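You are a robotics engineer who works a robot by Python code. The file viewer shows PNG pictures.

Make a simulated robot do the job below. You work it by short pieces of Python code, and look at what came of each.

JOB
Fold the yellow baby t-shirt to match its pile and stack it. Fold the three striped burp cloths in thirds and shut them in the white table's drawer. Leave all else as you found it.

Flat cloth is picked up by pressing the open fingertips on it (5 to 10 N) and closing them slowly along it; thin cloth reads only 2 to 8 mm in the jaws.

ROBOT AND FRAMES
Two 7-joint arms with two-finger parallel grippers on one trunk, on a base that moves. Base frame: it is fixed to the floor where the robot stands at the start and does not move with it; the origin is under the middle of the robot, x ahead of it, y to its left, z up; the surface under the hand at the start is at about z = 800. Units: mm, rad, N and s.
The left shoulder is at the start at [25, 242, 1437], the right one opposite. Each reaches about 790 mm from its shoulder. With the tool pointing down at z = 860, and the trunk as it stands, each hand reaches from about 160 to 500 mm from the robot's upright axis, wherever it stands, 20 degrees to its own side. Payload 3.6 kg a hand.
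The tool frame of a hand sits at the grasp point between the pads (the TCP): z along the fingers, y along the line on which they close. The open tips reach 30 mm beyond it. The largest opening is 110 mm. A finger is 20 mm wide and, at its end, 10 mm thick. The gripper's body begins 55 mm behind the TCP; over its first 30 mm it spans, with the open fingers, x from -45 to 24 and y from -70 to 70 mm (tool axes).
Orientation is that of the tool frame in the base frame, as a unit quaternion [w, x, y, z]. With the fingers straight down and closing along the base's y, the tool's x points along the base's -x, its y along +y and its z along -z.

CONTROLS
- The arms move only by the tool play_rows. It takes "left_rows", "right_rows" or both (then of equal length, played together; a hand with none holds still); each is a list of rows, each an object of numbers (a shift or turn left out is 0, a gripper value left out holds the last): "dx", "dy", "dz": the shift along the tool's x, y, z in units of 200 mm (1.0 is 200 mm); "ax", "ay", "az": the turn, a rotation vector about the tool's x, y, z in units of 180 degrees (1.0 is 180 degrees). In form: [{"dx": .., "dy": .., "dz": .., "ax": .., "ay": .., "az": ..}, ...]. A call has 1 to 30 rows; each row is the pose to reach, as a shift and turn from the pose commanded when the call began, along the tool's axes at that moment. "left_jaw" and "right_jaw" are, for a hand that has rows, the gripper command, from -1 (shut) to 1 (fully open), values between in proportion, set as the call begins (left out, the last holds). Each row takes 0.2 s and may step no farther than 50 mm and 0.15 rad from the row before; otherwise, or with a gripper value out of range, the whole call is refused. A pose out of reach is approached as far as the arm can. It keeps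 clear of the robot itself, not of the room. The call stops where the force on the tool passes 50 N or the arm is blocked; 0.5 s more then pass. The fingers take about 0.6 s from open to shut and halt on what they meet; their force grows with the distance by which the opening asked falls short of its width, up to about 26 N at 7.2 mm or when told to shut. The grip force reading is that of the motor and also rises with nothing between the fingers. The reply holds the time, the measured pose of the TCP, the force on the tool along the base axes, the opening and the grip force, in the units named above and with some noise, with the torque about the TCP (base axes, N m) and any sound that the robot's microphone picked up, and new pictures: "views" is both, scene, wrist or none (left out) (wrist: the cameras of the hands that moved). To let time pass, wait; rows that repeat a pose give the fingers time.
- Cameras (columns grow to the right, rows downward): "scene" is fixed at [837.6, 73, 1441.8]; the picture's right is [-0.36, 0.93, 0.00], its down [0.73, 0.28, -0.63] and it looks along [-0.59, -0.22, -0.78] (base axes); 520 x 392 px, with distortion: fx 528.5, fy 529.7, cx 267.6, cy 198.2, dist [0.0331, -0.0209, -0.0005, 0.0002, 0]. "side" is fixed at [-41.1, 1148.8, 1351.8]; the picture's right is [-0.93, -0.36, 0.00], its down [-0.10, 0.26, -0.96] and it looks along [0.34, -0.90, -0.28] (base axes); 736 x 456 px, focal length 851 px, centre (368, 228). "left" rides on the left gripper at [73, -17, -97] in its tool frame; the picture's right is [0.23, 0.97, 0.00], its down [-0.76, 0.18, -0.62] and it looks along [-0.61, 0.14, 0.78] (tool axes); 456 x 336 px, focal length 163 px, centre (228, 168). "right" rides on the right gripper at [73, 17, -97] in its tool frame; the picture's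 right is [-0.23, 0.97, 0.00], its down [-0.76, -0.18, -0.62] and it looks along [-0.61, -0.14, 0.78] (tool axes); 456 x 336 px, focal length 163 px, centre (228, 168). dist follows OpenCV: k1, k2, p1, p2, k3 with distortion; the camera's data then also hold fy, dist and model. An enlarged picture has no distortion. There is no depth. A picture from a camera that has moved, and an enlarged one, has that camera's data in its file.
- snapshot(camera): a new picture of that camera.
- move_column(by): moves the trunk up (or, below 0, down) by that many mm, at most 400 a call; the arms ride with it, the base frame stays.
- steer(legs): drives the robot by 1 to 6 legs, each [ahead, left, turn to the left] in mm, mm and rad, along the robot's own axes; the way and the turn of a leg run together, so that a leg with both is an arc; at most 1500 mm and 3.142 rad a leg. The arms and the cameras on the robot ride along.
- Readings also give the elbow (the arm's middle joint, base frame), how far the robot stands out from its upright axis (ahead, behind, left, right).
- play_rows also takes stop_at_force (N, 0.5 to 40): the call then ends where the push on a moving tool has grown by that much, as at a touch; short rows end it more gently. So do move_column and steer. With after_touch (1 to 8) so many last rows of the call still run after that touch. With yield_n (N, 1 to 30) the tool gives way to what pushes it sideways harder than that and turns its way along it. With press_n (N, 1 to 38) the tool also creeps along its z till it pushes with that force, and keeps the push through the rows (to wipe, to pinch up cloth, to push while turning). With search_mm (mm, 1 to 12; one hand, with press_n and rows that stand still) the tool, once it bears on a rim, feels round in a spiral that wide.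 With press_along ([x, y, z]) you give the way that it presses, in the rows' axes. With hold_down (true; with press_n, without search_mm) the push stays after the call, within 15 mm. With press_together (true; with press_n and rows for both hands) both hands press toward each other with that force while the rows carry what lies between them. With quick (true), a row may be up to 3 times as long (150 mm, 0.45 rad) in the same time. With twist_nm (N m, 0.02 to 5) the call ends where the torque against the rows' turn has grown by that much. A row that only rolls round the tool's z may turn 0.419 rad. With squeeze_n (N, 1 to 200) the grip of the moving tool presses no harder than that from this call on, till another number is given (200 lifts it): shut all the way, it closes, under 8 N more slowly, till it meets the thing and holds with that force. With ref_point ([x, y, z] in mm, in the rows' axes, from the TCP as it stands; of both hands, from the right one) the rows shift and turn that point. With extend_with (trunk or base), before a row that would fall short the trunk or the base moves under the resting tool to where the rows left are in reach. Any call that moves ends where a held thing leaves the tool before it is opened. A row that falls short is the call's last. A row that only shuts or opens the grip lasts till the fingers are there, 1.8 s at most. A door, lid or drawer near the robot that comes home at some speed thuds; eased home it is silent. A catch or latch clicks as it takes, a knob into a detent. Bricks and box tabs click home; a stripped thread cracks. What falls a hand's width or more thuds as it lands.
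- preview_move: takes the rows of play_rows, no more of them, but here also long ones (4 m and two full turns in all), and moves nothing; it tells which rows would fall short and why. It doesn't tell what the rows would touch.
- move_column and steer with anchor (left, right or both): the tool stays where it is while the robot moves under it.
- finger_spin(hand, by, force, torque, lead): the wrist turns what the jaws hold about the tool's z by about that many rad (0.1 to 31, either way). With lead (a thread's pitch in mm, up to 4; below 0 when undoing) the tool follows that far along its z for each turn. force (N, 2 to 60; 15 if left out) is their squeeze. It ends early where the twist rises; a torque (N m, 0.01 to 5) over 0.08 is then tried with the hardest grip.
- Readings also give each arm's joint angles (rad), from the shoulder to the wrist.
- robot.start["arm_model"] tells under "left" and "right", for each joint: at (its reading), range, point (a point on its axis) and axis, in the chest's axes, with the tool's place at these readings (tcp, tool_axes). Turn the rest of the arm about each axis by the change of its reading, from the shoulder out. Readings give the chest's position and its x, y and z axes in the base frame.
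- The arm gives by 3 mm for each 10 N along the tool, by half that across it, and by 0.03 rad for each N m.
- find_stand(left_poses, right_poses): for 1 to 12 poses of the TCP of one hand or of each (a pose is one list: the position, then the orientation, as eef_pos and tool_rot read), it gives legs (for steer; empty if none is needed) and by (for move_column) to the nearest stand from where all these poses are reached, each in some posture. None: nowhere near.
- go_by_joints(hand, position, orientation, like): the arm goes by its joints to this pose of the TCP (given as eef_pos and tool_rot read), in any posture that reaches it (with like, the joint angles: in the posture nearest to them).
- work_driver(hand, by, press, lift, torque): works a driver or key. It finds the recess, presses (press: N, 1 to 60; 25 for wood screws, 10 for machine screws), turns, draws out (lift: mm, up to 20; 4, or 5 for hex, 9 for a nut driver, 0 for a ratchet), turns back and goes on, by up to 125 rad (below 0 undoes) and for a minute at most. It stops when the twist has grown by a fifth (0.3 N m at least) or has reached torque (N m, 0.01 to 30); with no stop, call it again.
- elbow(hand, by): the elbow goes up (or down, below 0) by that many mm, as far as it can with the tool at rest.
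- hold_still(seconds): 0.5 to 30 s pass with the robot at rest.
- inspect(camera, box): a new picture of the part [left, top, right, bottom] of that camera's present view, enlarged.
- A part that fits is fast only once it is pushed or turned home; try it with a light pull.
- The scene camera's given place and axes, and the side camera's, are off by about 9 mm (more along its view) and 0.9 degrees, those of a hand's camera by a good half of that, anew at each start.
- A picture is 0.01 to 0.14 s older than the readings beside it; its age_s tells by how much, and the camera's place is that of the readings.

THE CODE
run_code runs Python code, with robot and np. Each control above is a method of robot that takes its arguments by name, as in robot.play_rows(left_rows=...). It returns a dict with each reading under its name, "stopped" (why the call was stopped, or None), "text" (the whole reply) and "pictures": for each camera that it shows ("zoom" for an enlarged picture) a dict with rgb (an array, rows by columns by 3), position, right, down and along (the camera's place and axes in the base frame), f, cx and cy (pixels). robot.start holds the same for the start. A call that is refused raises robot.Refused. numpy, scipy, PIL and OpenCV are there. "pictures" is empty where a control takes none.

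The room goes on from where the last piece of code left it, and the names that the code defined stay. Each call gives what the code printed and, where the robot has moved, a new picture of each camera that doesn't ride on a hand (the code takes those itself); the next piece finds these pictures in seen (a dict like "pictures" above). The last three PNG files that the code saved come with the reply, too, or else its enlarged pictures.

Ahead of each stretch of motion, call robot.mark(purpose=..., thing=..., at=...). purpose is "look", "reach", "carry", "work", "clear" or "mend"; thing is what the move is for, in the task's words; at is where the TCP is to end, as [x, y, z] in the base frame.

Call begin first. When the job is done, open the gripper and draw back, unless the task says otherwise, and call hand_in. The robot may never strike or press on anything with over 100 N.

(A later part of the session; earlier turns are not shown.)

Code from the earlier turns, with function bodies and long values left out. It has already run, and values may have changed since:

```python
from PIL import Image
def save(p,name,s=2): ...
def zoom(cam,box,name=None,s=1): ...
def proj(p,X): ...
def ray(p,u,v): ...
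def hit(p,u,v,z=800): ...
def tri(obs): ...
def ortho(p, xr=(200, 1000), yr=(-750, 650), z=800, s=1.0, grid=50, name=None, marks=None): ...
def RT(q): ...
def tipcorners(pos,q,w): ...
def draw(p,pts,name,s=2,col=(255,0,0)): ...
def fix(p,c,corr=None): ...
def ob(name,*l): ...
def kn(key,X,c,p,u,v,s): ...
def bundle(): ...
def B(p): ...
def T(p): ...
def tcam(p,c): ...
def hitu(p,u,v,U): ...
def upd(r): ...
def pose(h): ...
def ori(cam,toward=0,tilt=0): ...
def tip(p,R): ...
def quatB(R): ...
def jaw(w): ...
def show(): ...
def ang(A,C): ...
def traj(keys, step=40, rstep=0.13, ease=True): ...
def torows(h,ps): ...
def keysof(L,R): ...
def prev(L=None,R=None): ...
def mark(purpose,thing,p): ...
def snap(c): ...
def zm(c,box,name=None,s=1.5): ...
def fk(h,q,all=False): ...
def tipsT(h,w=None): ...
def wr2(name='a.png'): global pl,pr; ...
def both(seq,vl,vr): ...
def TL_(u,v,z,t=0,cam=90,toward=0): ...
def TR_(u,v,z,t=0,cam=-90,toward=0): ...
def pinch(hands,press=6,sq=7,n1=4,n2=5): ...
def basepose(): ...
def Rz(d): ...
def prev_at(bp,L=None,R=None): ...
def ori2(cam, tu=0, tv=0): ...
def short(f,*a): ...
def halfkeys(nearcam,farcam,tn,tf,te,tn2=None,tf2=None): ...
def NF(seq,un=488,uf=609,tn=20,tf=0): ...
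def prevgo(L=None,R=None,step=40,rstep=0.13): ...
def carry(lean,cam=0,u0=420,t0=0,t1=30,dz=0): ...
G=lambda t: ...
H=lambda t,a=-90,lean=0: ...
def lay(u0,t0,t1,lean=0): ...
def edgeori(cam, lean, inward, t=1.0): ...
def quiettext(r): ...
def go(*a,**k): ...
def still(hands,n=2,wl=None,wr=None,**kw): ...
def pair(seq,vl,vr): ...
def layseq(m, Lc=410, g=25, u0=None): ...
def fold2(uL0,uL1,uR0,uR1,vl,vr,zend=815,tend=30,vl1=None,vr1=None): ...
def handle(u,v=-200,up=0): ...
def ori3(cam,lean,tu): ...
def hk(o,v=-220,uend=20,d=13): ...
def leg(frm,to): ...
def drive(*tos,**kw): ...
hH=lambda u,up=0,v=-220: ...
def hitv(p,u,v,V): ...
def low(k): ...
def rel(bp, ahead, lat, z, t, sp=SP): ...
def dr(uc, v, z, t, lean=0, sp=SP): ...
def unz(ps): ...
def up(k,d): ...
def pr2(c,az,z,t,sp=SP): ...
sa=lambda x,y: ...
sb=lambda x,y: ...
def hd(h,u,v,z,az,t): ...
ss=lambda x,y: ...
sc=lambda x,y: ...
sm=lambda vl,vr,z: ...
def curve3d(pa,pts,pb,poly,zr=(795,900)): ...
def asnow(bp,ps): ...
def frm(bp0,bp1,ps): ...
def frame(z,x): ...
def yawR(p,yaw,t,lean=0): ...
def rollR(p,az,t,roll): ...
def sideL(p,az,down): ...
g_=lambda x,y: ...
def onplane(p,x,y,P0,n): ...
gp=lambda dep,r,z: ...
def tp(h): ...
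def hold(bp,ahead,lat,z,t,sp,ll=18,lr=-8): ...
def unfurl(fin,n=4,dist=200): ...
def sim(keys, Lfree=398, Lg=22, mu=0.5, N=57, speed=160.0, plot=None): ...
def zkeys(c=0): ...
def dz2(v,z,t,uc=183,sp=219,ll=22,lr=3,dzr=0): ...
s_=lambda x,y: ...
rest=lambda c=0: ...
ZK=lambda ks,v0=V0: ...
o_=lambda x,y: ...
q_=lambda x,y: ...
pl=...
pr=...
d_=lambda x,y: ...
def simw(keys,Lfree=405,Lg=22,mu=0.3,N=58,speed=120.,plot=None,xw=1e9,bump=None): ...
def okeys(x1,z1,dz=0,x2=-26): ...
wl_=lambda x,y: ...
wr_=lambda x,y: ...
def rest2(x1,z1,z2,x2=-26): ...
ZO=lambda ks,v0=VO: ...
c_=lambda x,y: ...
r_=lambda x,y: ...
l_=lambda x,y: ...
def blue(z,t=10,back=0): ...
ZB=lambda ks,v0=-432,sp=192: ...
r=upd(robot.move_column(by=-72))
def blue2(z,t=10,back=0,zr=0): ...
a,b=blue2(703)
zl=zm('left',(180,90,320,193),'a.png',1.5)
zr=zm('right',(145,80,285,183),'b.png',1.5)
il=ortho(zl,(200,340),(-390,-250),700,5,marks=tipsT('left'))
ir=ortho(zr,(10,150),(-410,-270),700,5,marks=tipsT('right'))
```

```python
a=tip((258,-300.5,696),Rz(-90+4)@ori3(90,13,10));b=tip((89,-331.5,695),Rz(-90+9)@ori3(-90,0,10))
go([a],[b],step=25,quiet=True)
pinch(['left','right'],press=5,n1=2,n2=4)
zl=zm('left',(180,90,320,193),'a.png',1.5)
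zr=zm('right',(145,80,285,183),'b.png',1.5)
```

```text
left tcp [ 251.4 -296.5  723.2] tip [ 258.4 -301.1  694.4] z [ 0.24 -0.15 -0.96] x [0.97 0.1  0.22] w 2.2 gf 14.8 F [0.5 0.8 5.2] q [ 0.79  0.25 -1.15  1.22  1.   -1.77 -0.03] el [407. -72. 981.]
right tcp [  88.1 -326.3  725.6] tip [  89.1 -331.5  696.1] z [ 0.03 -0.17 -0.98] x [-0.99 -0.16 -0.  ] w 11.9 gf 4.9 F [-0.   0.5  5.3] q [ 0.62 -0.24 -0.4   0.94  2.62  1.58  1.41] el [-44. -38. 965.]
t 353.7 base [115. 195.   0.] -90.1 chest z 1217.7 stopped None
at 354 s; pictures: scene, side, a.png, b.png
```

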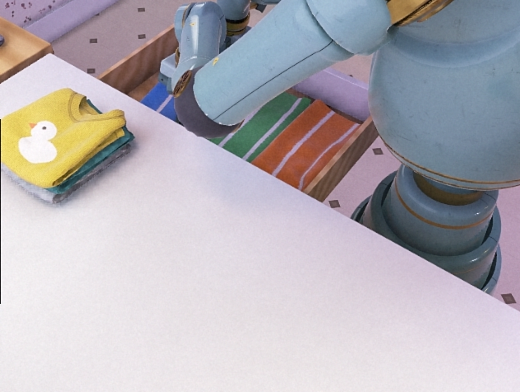

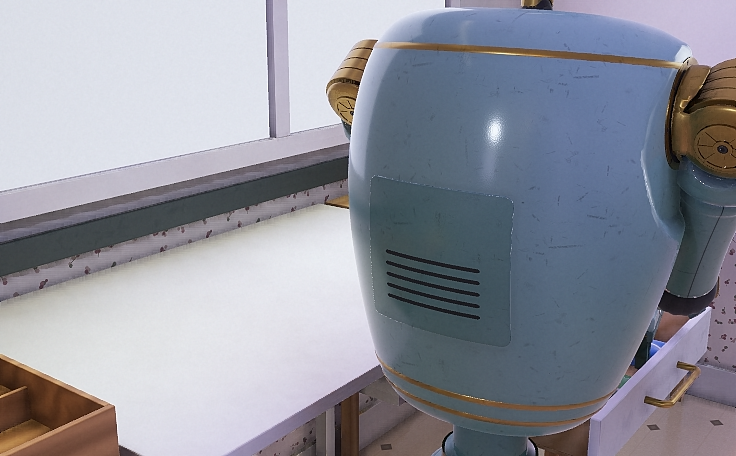

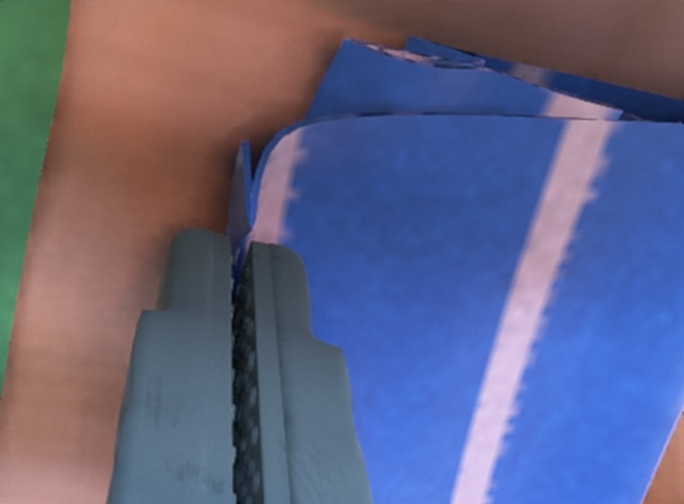

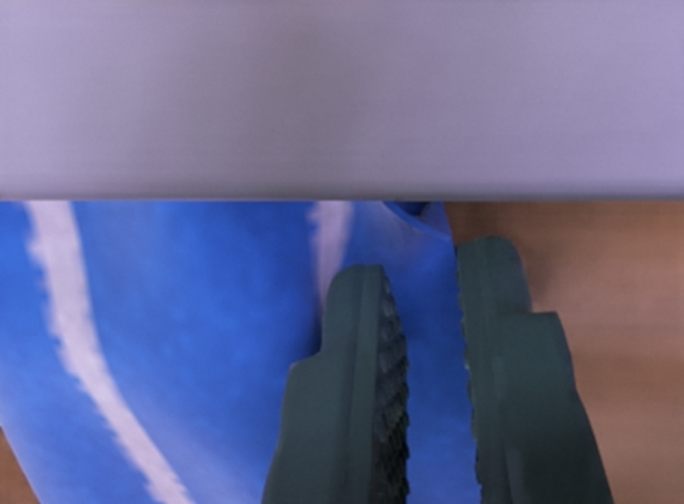

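```python
still(['left','right'],n=3,wl=0,wr=0,squeeze_n=200);show()
zr=zm('right',(145,80,285,183),'b.png',1.5)
wr2('a.png')
```

```text
left tcp [ 251.4 -296.5  723.2] tip [ 258.4 -301.1  694.4] z [ 0.24 -0.15 -0.96] x [0.97 0.1  0.22] w 2.2 gf 14.9 F [0.3 0.8 4.8] q [ 0.79  0.25 -1.15  1.22  1.   -1.77 -0.03] el [407. -72. 981.]
right tcp [  88.4 -326.6  725.6] tip [  89.2 -331.8  696.1] z [ 0.03 -0.17 -0.98] x [-0.99 -0.16  0.  ] w 8.3 gf 25.8 F [0.8 1.1 5.1] q [ 0.63 -0.24 -0.4   0.93  2.62  1.57  1.41] el [-43. -39. 966.]
t 354.4 base [115. 195.   0.] -90.1 chest z 1217.7 stopped None
at 355 s; pictures: scene, side, b.png, a.png
```

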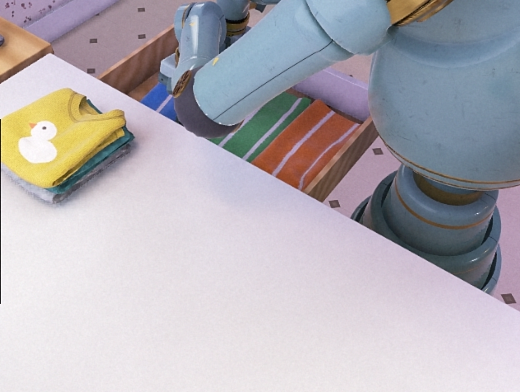

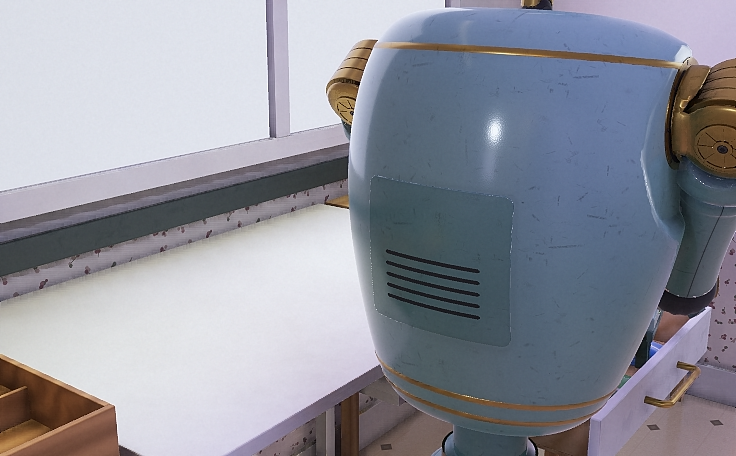

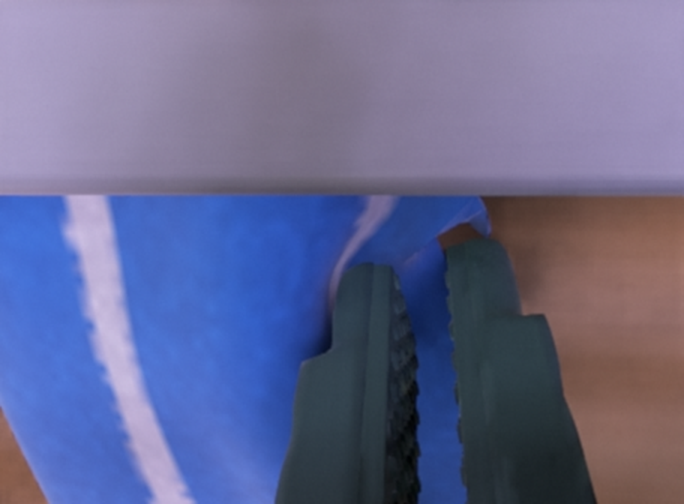

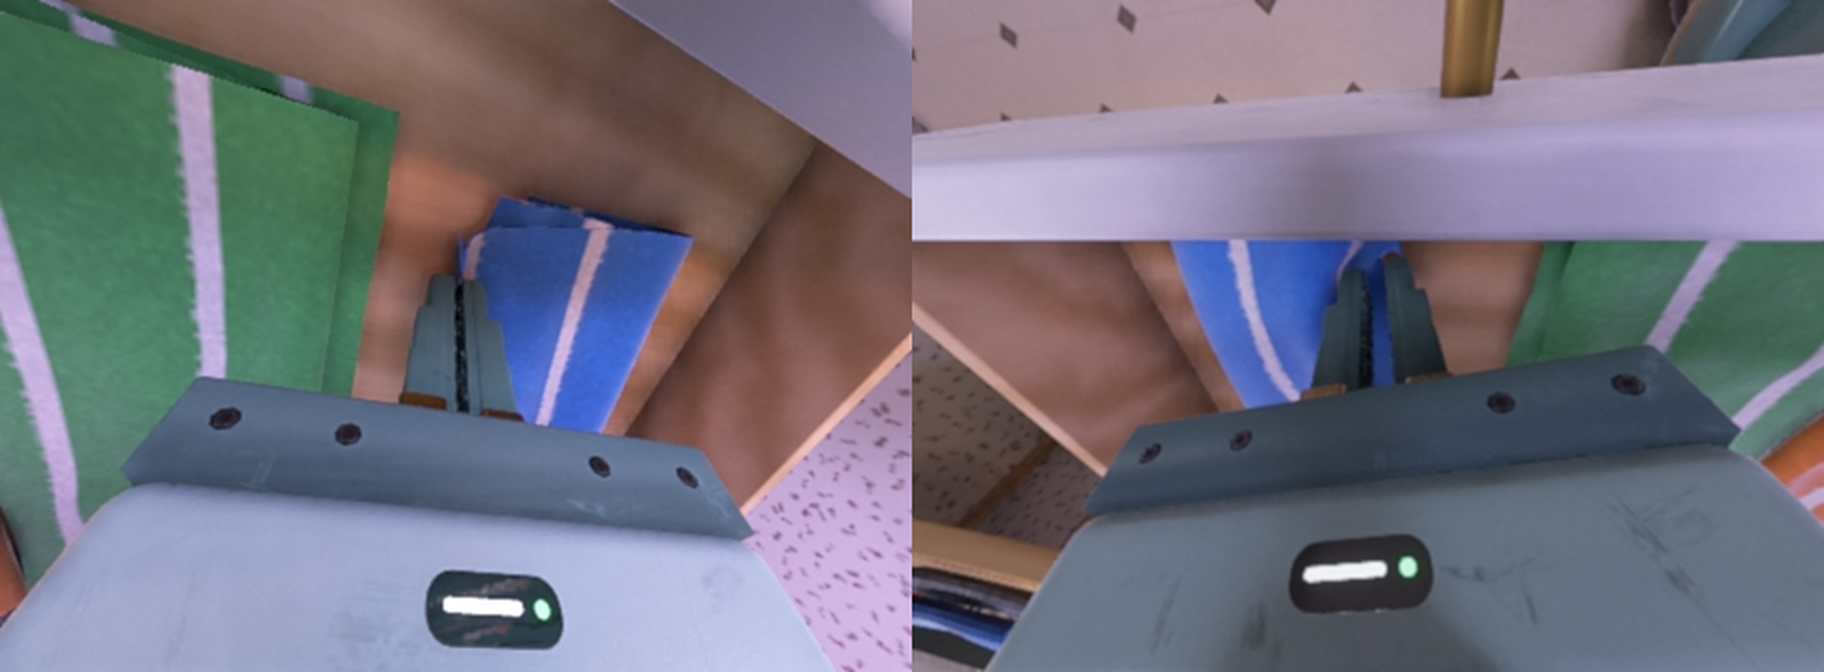

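```python
a=tip((260,-314,740),Rz(-90+4)@ori3(90,13,13));b=tip((91,-343,742),Rz(-90+9)@ori3(-90,0,13))
mark('mend','blue striped burp cloth',a[0])
go([a],[b],wl=0,wr=0,step=20)
zl=zm('left',(160,70,340,203),'b.png',1.5)
zr=zm('right',(125,60,305,193),'c.png',1.5)
wr2('a.png')
```

```text
left tcp [ 253.3 -308.4  767.3] tip [ 260.5 -314.3  738.8] z [ 0.24 -0.2  -0.95] x [0.97 0.12 0.22] w 2.2 gf 14.5 F [ 0.1 -0.4  0.4] q [ 0.82  0.29 -1.11  1.36  1.05 -1.91  0.06] el [419. -77. 989.]
right tcp [  89.1 -336.7  769.3] tip [  90.1 -343.2  740. ] z [ 0.03 -0.21 -0.98] x [-0.99 -0.15  0.  ] w 8.3 gf 25.4 F [-0.2  0.3 -0.2] q [ 0.62 -0.22 -0.42  1.1   2.56  1.73  1.36] el [-48. -38. 963.]
t 355.8 base [115. 195.   0.] -90.1 chest z 1217.5 stopped None
at 356 s; pictures: scene, side, b.png, c.png, a.png
```

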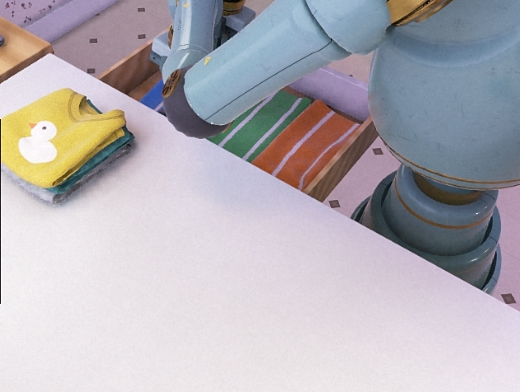

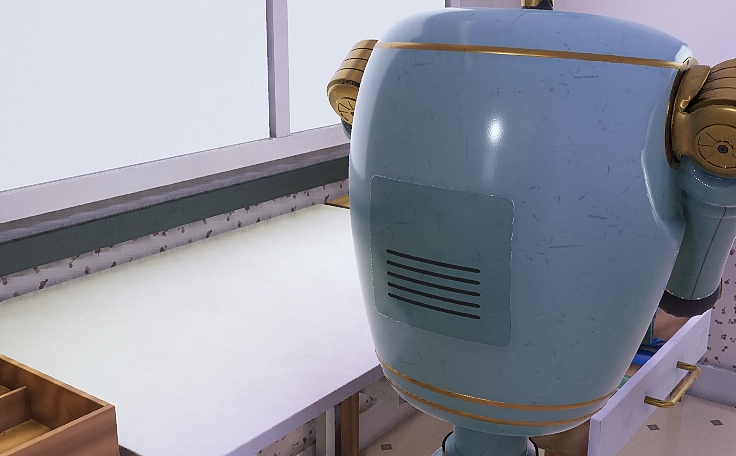

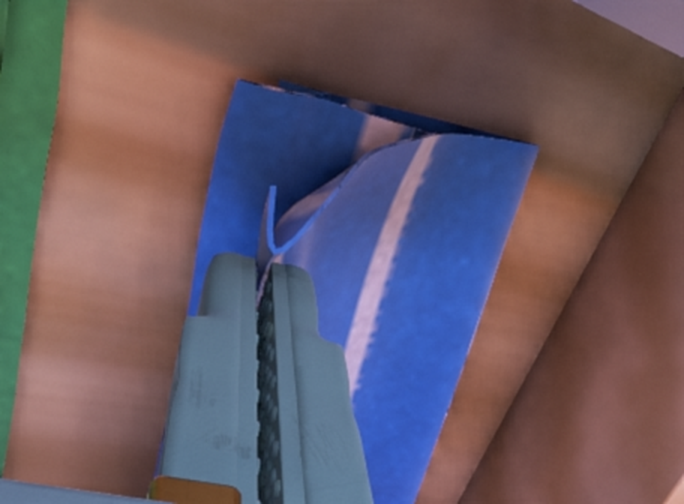

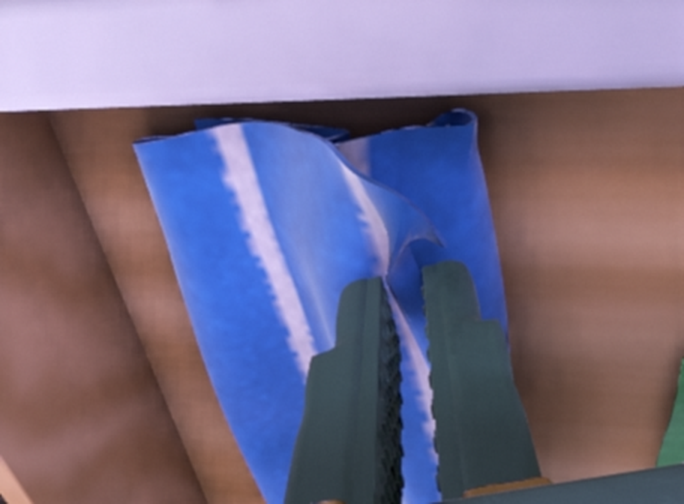

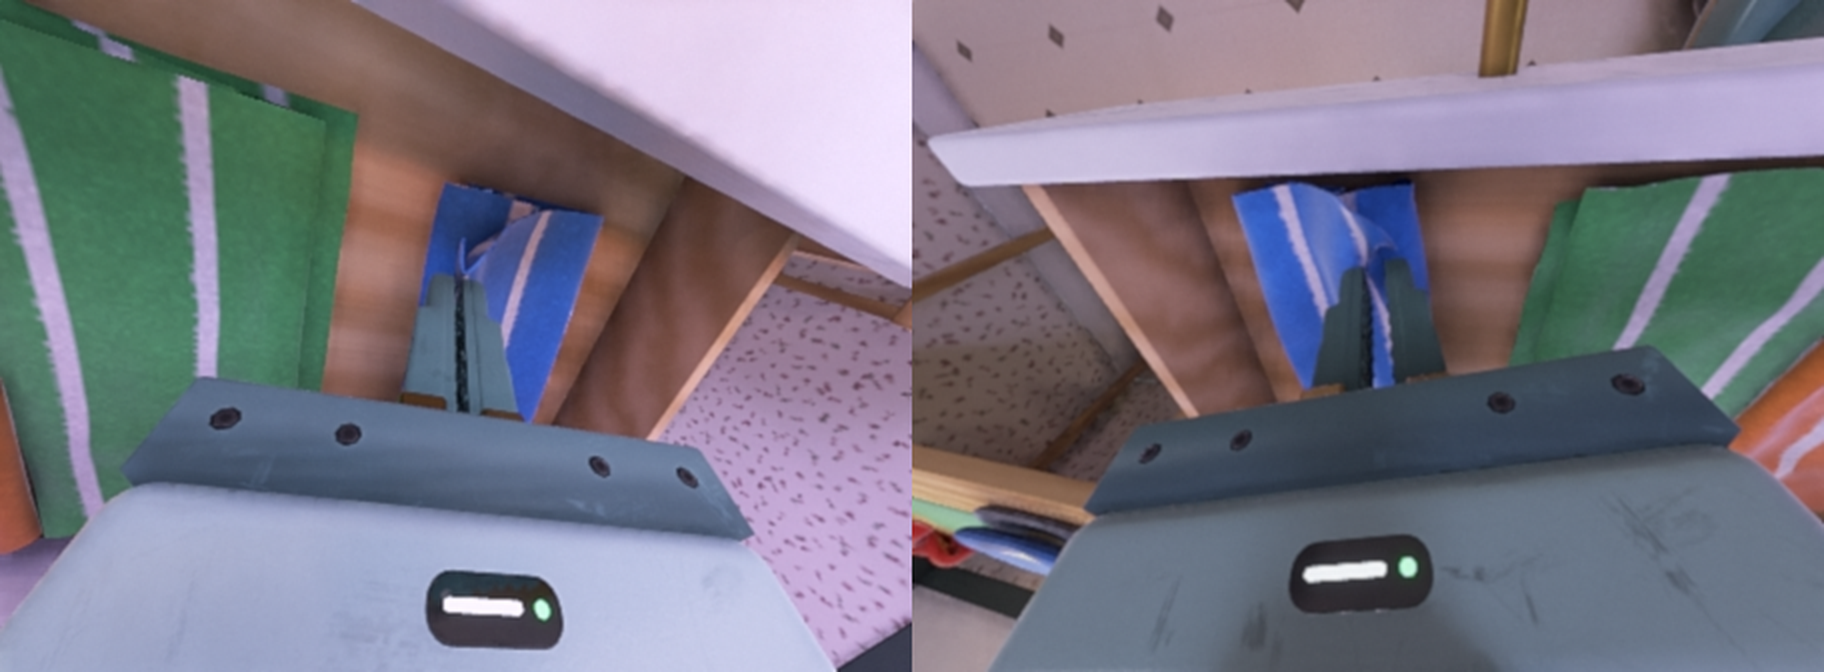

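```python
ZB=lambda ks,v0=-432,sp=175,uc=190,ll=14:unz([dz2(v0+x,690+z,t,uc,sp,ll,0,0) for x,z,t in ks])
L,R=ZB([(75,130,19),(55,220,27),(20,330,38),(0,425,45)])
# blend the skew out over the first key
L[0]=tip((266,-346,820),Rz(-90+2)@ori3(90,13,19));R[0]=tip((93,-364,822),Rz(-90+5)@ori3(-90,0,19))
if prevgo(L,R):
    mark('mend','blue striped burp cloth',L[-1][0])
    go(L,R,wl=0,wr=0,step=28)
wr2('a.png')
ps=snap('scene');save(ps,'b.png',2)
```

```text
11 rows: every row is in reach
left tcp [ 270.4 -410.5 1134.9] tip [ 277.5 -431.2 1114.4] z [ 0.24 -0.69 -0.68] x [0.97 0.16 0.17] w 2.2 gf 15.0 F [ 0.1 -0.6  0.4] q [ 1.28  0.34 -0.85  1.74  1.29 -2.46  0.21] el [ 437. -154. 1112.]
right tcp [ 102.7 -410.2 1138.1] tip [ 102.8 -431.4 1116.9] z [ 0.   -0.71 -0.71] x [-1. -0. -0.] w 1.8 gf 9.2 F [ 0.2  0.9 -0.3] q [ 1.11 -0.2  -0.55  1.55  2.24  2.31  1.29] el [ -52. -137. 1070.]
t 359.4 base [115. 195.   0.] -90.1 chest z 1217.5 stopped None
at 360 s; pictures: scene, side, a.png, b.png
```

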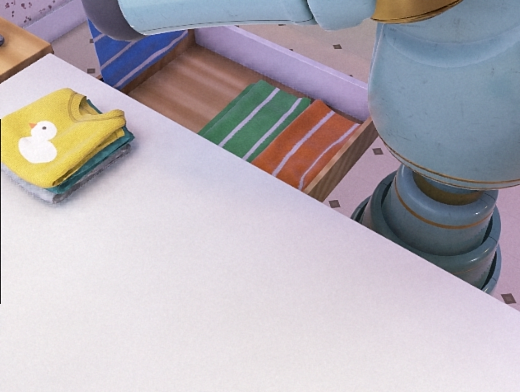

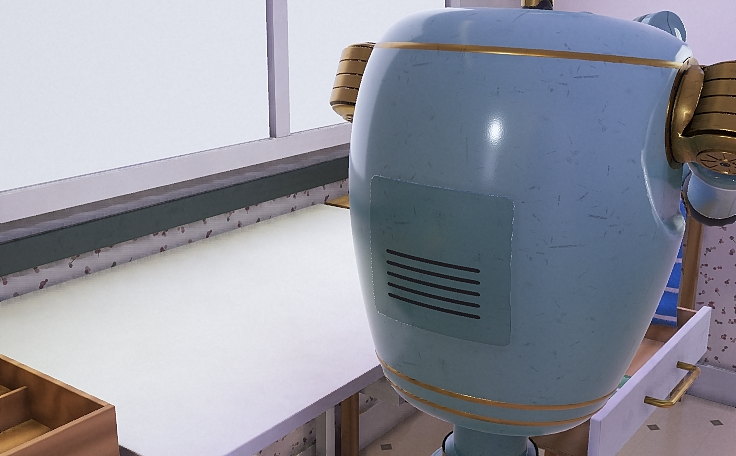

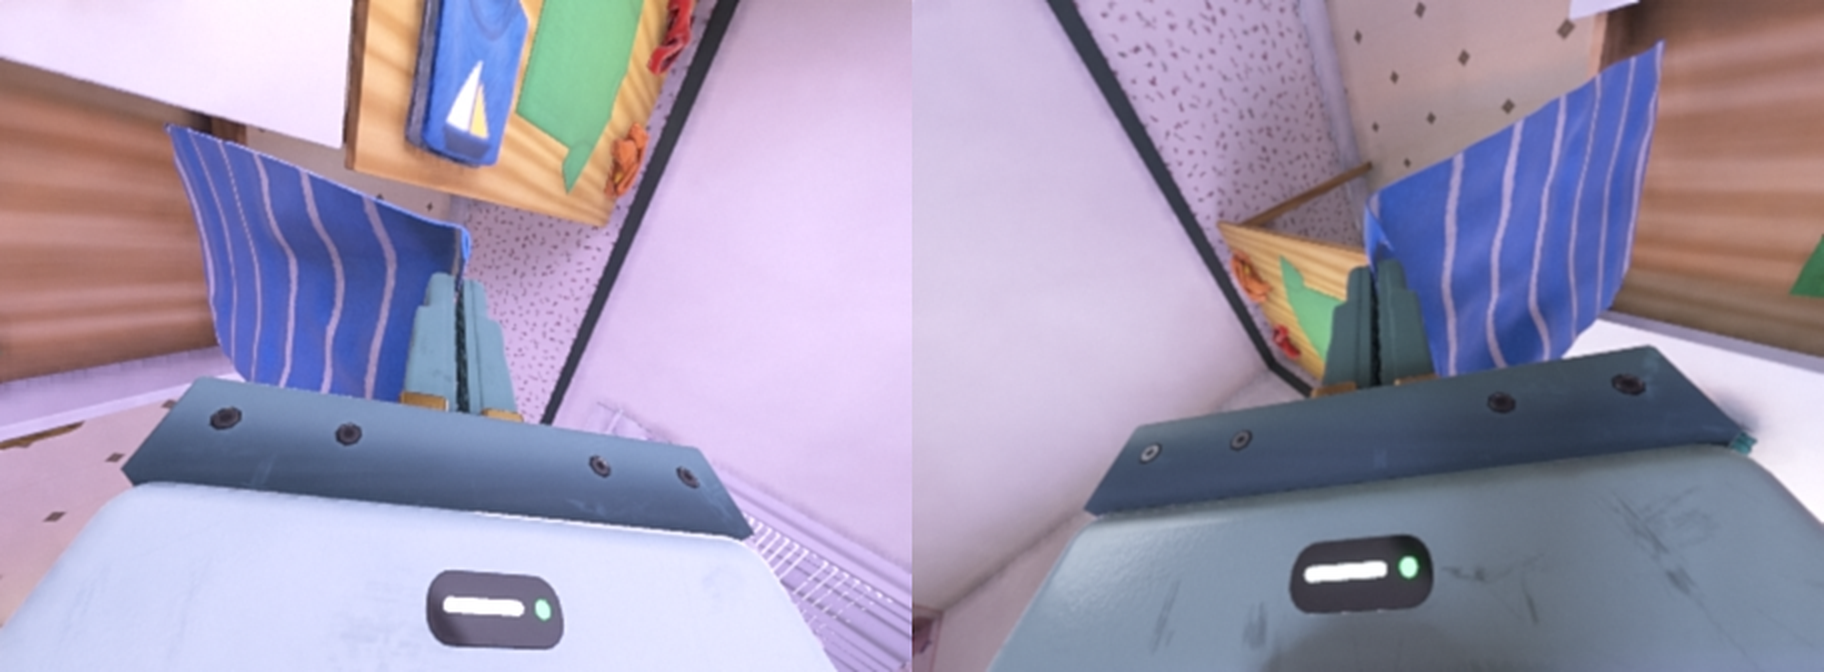

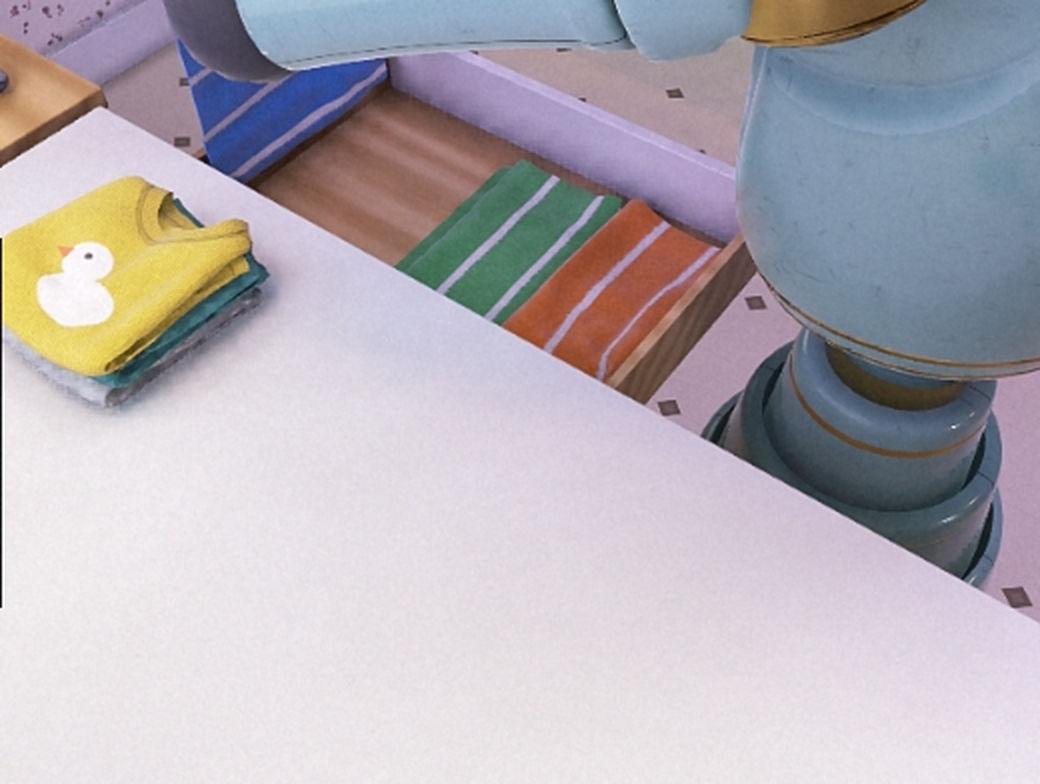

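```python
zl=zm('left',(60,40,270,200),'a.png',2)
zr=zm('right',(200,10,410,190),'b.png',2)
zs=zm('scene',(70,0,220,110),'c.png',2)
print(zl['rgb'].shape,zr['rgb'].shape,zs['rgb'].shape)
```

```text
(336, 456, 3) (336, 456, 3) (392, 520, 3)
at 363 s; pictures: a.png, b.png, c.png
```

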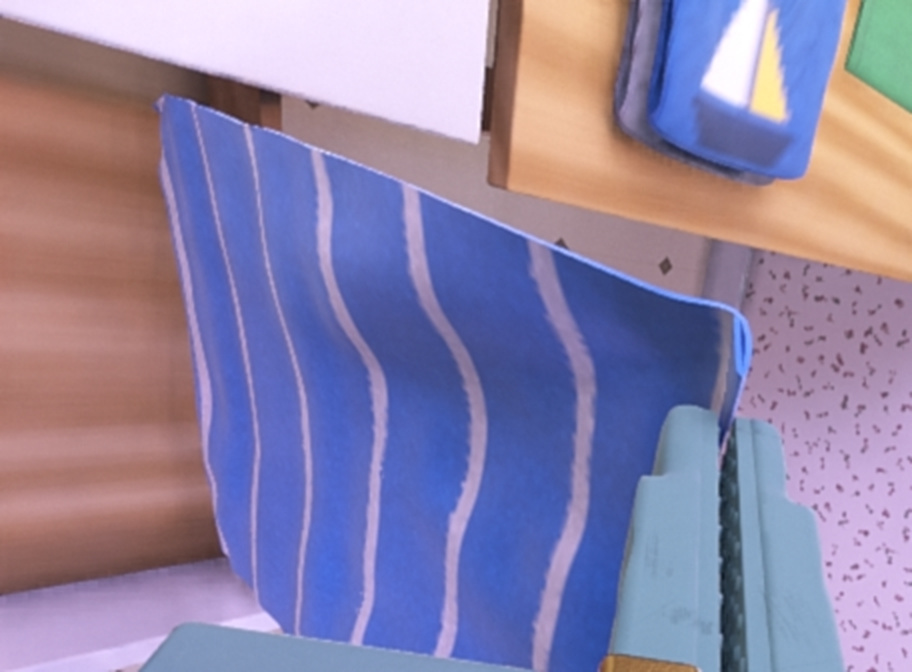

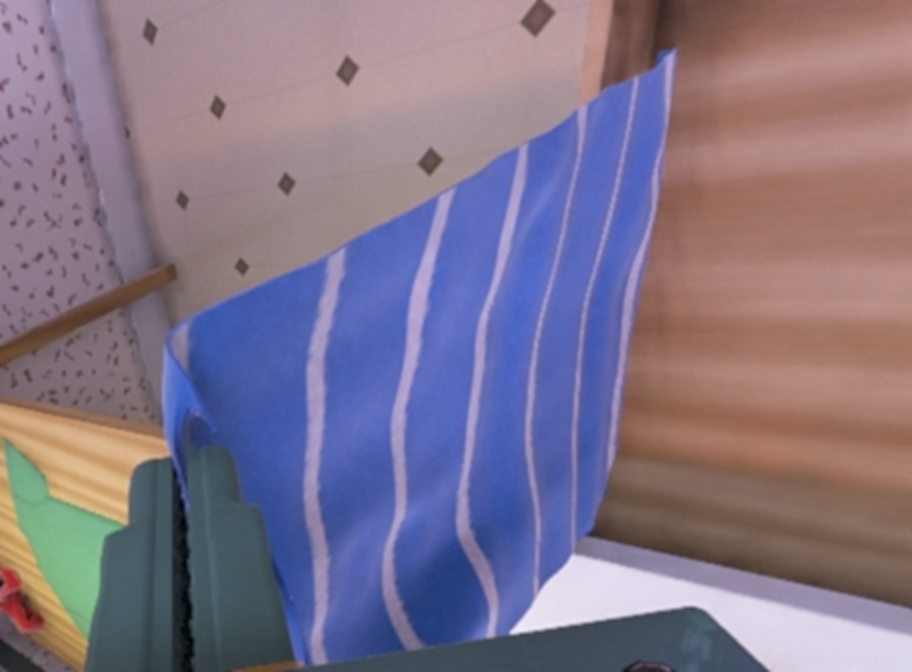

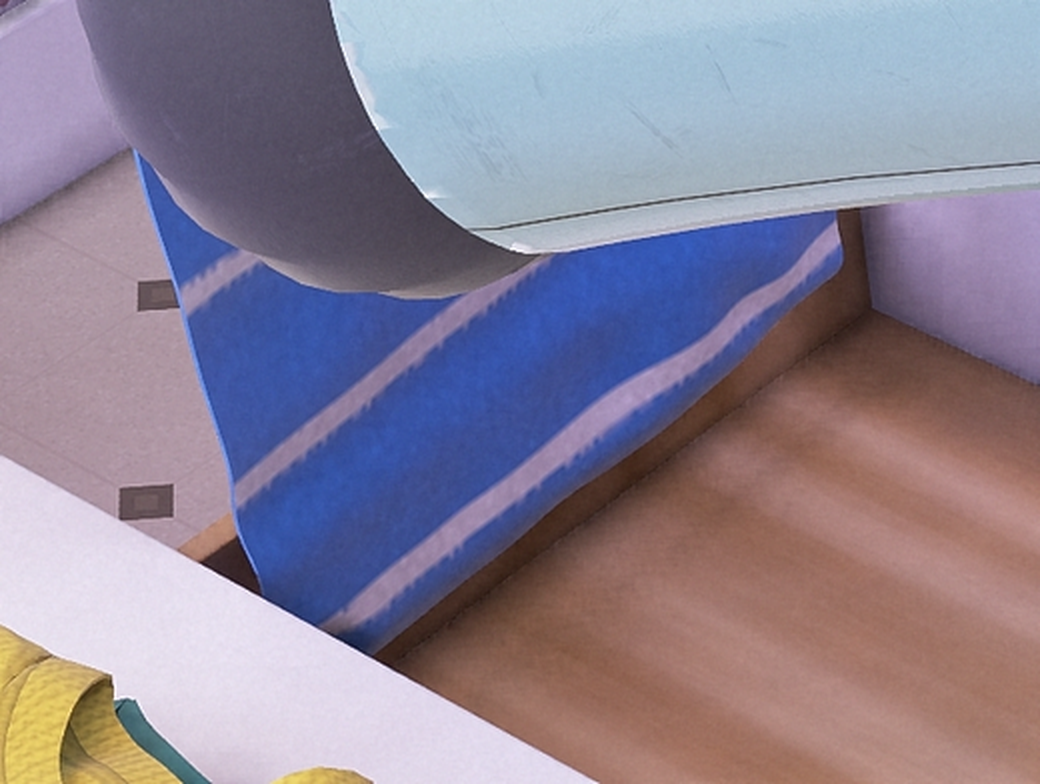

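```python
def T3(*o):
    X,e=tri([(p,x/2,y/2) for p,x,y in o]);return X.round(1),np.round(e,1)
print('umin last stripe',T3((zr,672,52),(zs,836,232)))
print('umin hem corner',T3((zr,660,54),(zs,840,268)))
print('umax 2nd stripe',T3((zl,191,102),(zs,235,500)))
print('umax 2nd stripe',T3((zl,191,102),(zr,575,545)))
print('umax 3rd stripe',T3((zl,247,125),(zs,183,305)))
print('umax 3rd stripe',T3((zl,247,125),(zr,537,595)))
print('umax 4th stripe',T3((zl,315,147),(zr,492,640)))
for y in (-432,-445):
    print(y,[onplane(zl,x/2,yy/2,np.array([0,y,0.]),np.array([0,1.,0])).round() for x,yy in [(160,100),(191,102),(247,125),(315,147),(408,183),(538,240),(725,308)]])
    print(y,[onplane(zr,x/2,yy/2,np.array([0,y,0.]),np.array([0,1.,0])).round() for x,yy in [(672,52),(637,76),(582,108),(524,146),(447,192),(340,251),(182,326)]])
poly=[(375,655),(470,573),(560,502),(660,437),(740,365),(800,305),(840,268)]
print([hit(zs,x/2,y/2,715).round() for x,y in poly])
print('floor corner',hit(zs,872/2,312/2,690).round(),hit(zs,400/2,660/2,690).round())
```

```text
umin last stripe (array([  67.7, -440.7,  744.1]), array([1., 1.]))
umin hem corner (array([  66.7, -446.7,  728.7]), array([4.4, 4.4]))
umax 2nd stripe (array([ 317.7, -422.5,  806.3]), array([0.8, 0.8]))
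umax 2nd stripe (array([ 317.2, -421.2,  812.6]), array([0.9, 0.9]))
umax 3rd stripe (array([ 315. , -424.3,  865.3]), array([0.6, 0.6]))
umax 3rd stripe (array([ 314.8, -421.6,  874.2]), array([0.4, 0.4]))
umax 4th stripe (array([ 314. , -426.2,  924.2]), array([0.8, 0.8]))
-432 [array([ 313., -432.,  717.]), array([ 317., -432.,  767.]), array([ 314., -432.,  839.]), array([ 313., -432.,  907.]), array([ 311., -432.,  975.]), array([ 308., -432., 1044.]), array([ 307., -432., 1109.])]
-432 [array([  65., -432.,  783.]), array([  67., -432.,  827.]), array([  68., -432.,  887.]), array([  69., -432.,  937.]), array([  70., -432.,  991.]), array([  70., -432., 1048.]), array([  67., -432., 1107.])]
-445 [array([ 312., -445.,  660.]), array([ 316., -445.,  717.]), array([ 313., -445.,  797.]), array([ 312., -445.,  872.]), array([ 310., -445.,  949.]), array([ 306., -445., 1025.]), array([ 305., -445., 1098.])]
-445 [array([  69., -445.,  730.]), array([  72., -445.,  780.]), array([  72., -445.,  847.]), array([  74., -445.,  903.]), array([  75., -445.,  964.]), array([  75., -445., 1029.]), array([  72., -445., 1095.])]
[array([ 276., -441.,  715.]), array([ 233., -445.,  715.]), array([ 193., -446.,  715.]), array([ 151., -443.,  715.]), array([ 109., -448.,  715.]), array([  74., -454.,  715.]), array([  51., -456.,  715.])]
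floor corner [  38. -458.  690.] [ 256. -459.  690.]
at 363 s; pictures: none, as the robot has not moved
```

```python
k1=[(-3,405,45),(15,388,43),(78,367,40),(138,320,32),(162,275,26)]
L,R=ZB(k1,uc=188)
if prevgo(L,R):
    mark('mend','blue striped burp cloth',L[-1][0])
    go(L,R,wl=0,wr=0,step=18)
wr2('a.png')
zs=zm('scene',(80,10,260,146),'b.png',2)
il=ortho(pl,(20,350),(-470,-200),692,2.2);ir=ortho(pr,(20,350),(-470,-200),692,2.2);isc=ortho(zs,(20,350),(-470,-200),692,2.2)
Image.fromarray(np.hstack([il,ir,isc])).save('c.png')
```

```text
7 rows: every row is in reach
left tcp [ 266.9 -256.3  991. ] tip [ 274.2 -268.9  964.8] z [ 0.24 -0.42 -0.87] x [0.97 0.11 0.22] w 2.2 gf 15.0 F [-0.1 -0.3  0.6] q [ 1.34  0.59 -1.39  2.14  1.79 -2.47  0.84] el [ 505. -130. 1124.]
right tcp [ 100.3 -256.7  994.4] tip [ 100.2 -269.9  967.5] z [-0.   -0.44 -0.9 ] x [-1. -0.  0.] w 1.8 gf 8.6 F [0.1 0.4 0. ] q [ 0.95  0.11 -0.99  1.96  2.31  2.81  1.47] el [-139. -111. 1015.]
t 366.2 base [115. 195.   0.] -90.1 chest z 1217.2 stopped None
at 367 s; pictures: scene, side, a.png, b.png, c.png
```

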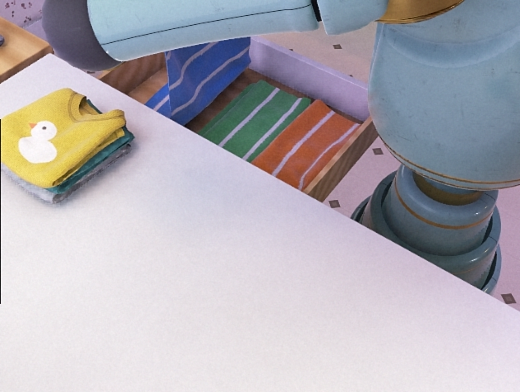

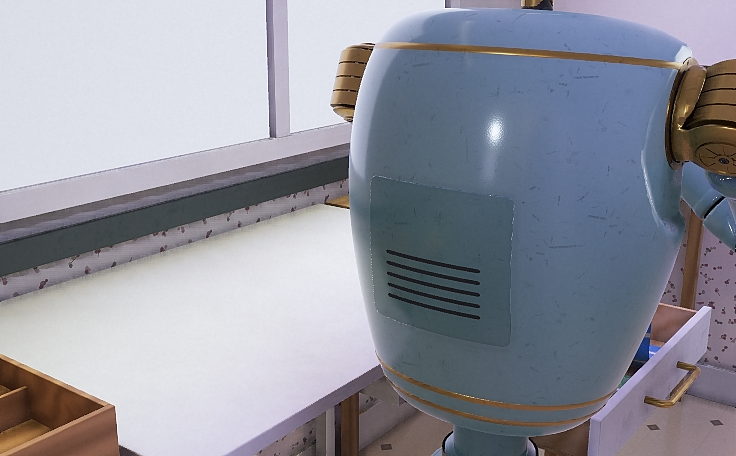

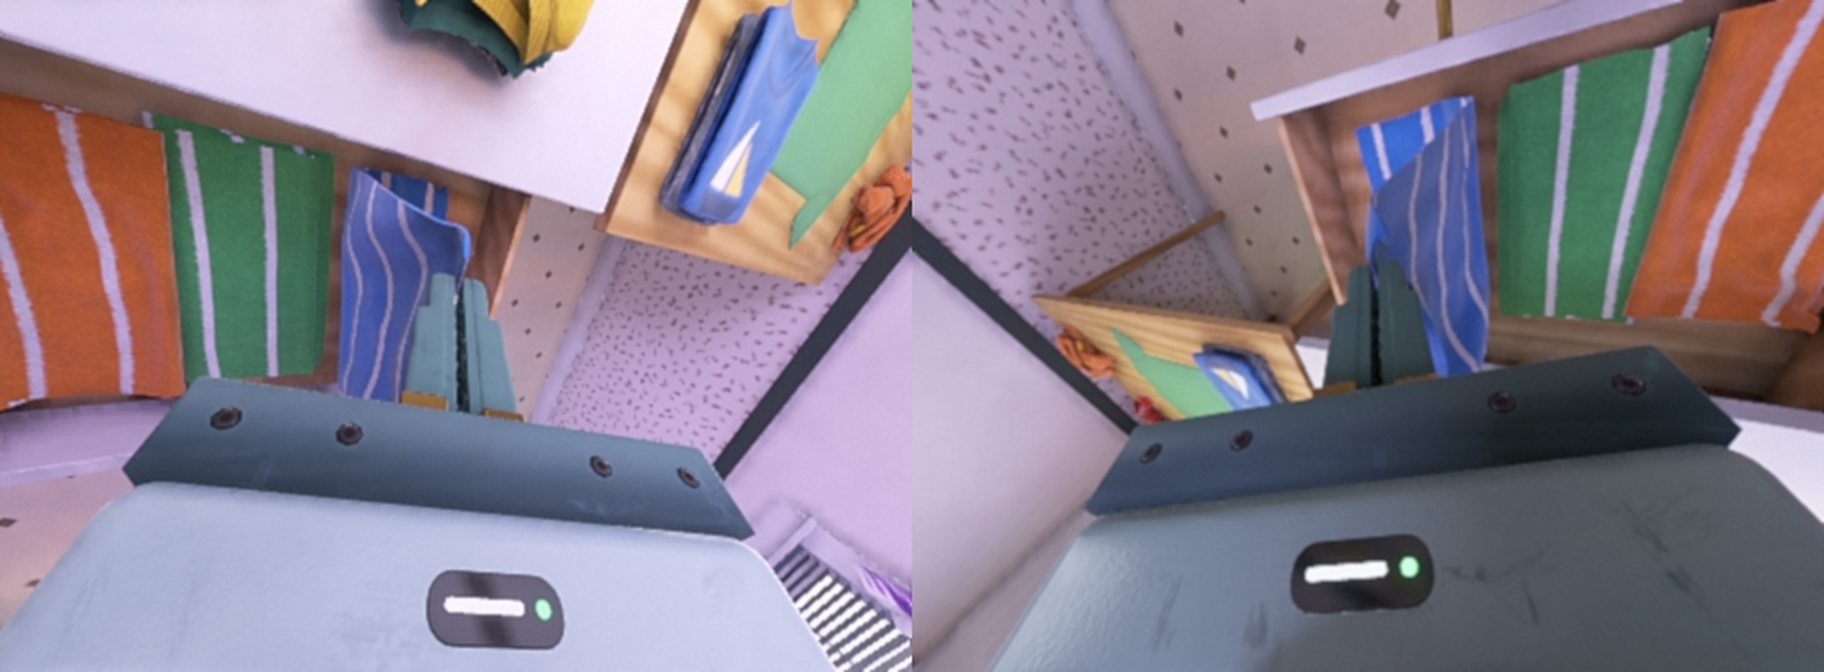

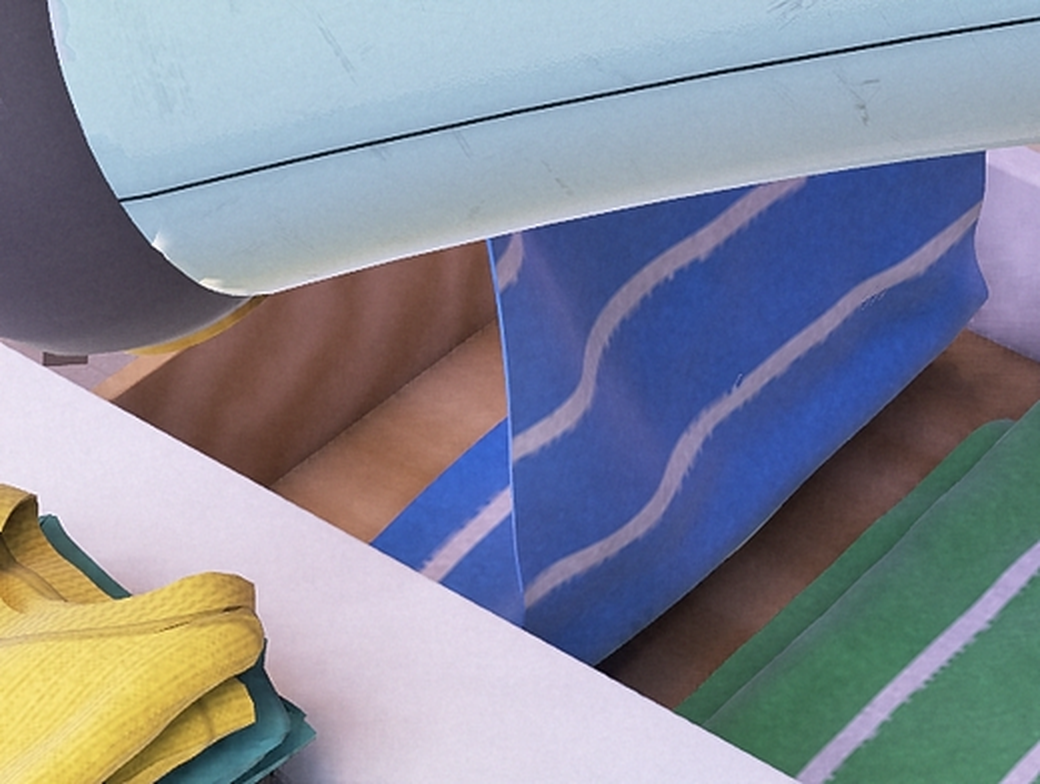

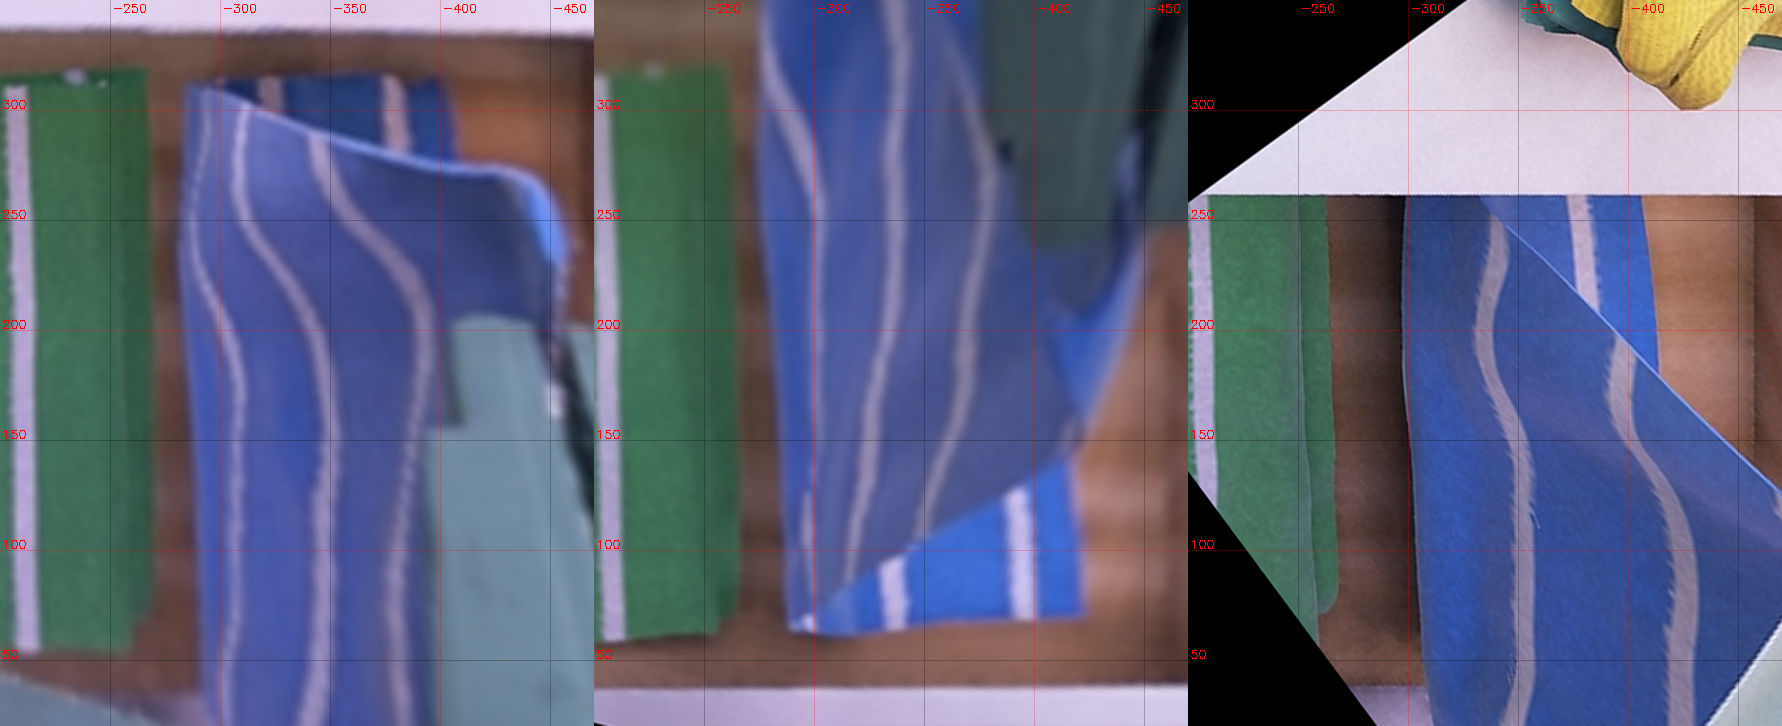

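```python
def ZR(ks,th=4,O=(191,-412),sp=175,ll=14):
    out=[]
    for k in ks:
        x,z,t=k[:3];a=k[3] if len(k)>3 else th
        c=np.array([O[0],O[1],690.+z])+(x-20)*(Rz(th)@np.array([0,1.,0]));e=Rz(a)@np.array([1.,0,0]);Q=Rz(-90+a)
        out.append((tip(c+e*sp/2,Q@ori3(90,ll,t)),tip(c-e*sp/2+[0,0,1],Q@ori3(-90,0,t))))
    return unz(out)
k2=[(164,252,24,3),(112,216,24),(35,169,27),(-3,135,30)]
L,R=ZR(k2)
print([ (a[0]+30*a[1][:,2]).round() for a in L+R])
if prevgo(L,R):
    mark('mend','blue striped burp cloth',L[-1][0])
    go(L,R,wl=0,wr=0,step=18)
wr2('a.png')
zs=zm('scene',(80,10,260,146),'b.png',2)
il=ortho(pl,(20,350),(-470,-200),696,2.2);ir=ortho(pr,(20,350),(-470,-200),696,2.2);isc=ortho(zs,(20,350),(-470,-200),696,2.2)
Image.fromarray(np.hstack([il,ir,isc])).save('c.png')
```

```text
[array([ 268., -264.,  942.]), array([ 272., -314.,  906.]), array([ 277., -391.,  859.]), array([ 280., -429.,  825.]), array([  94., -273.,  943.]), array([  97., -326.,  907.]), array([ 103., -403.,  860.]), array([ 105., -441.,  826.])]
7 rows: every row is in reach
left tcp [ 271.4 -415.4  850.6] tip [ 279.6 -429.5  825.4] z [ 0.27 -0.47 -0.84] x [0.96 0.19 0.21] w 2.2 gf 14.3 F [-0.1 -0.3  1. ] q [ 1.13  0.33 -1.33  1.27  0.98 -1.68  0.06] el [ 428. -131. 1058.]
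right tcp [ 104.  -426.   851.6] tip [ 105.2 -440.7  825.5] z [ 0.04 -0.49 -0.87] x [-1.   -0.07 -0.01] w 1.8 gf 9.4 F [ 0.1  0.8 -0.1] q [ 0.8  -0.24 -0.45  1.03  2.58  1.51  1.59] el [-42. -78. 998.]
t 370.4 base [115. 195.   0.] -90.1 chest z 1217.2 stopped None
at 371 s; pictures: scene, side, a.png, b.png, c.png
```

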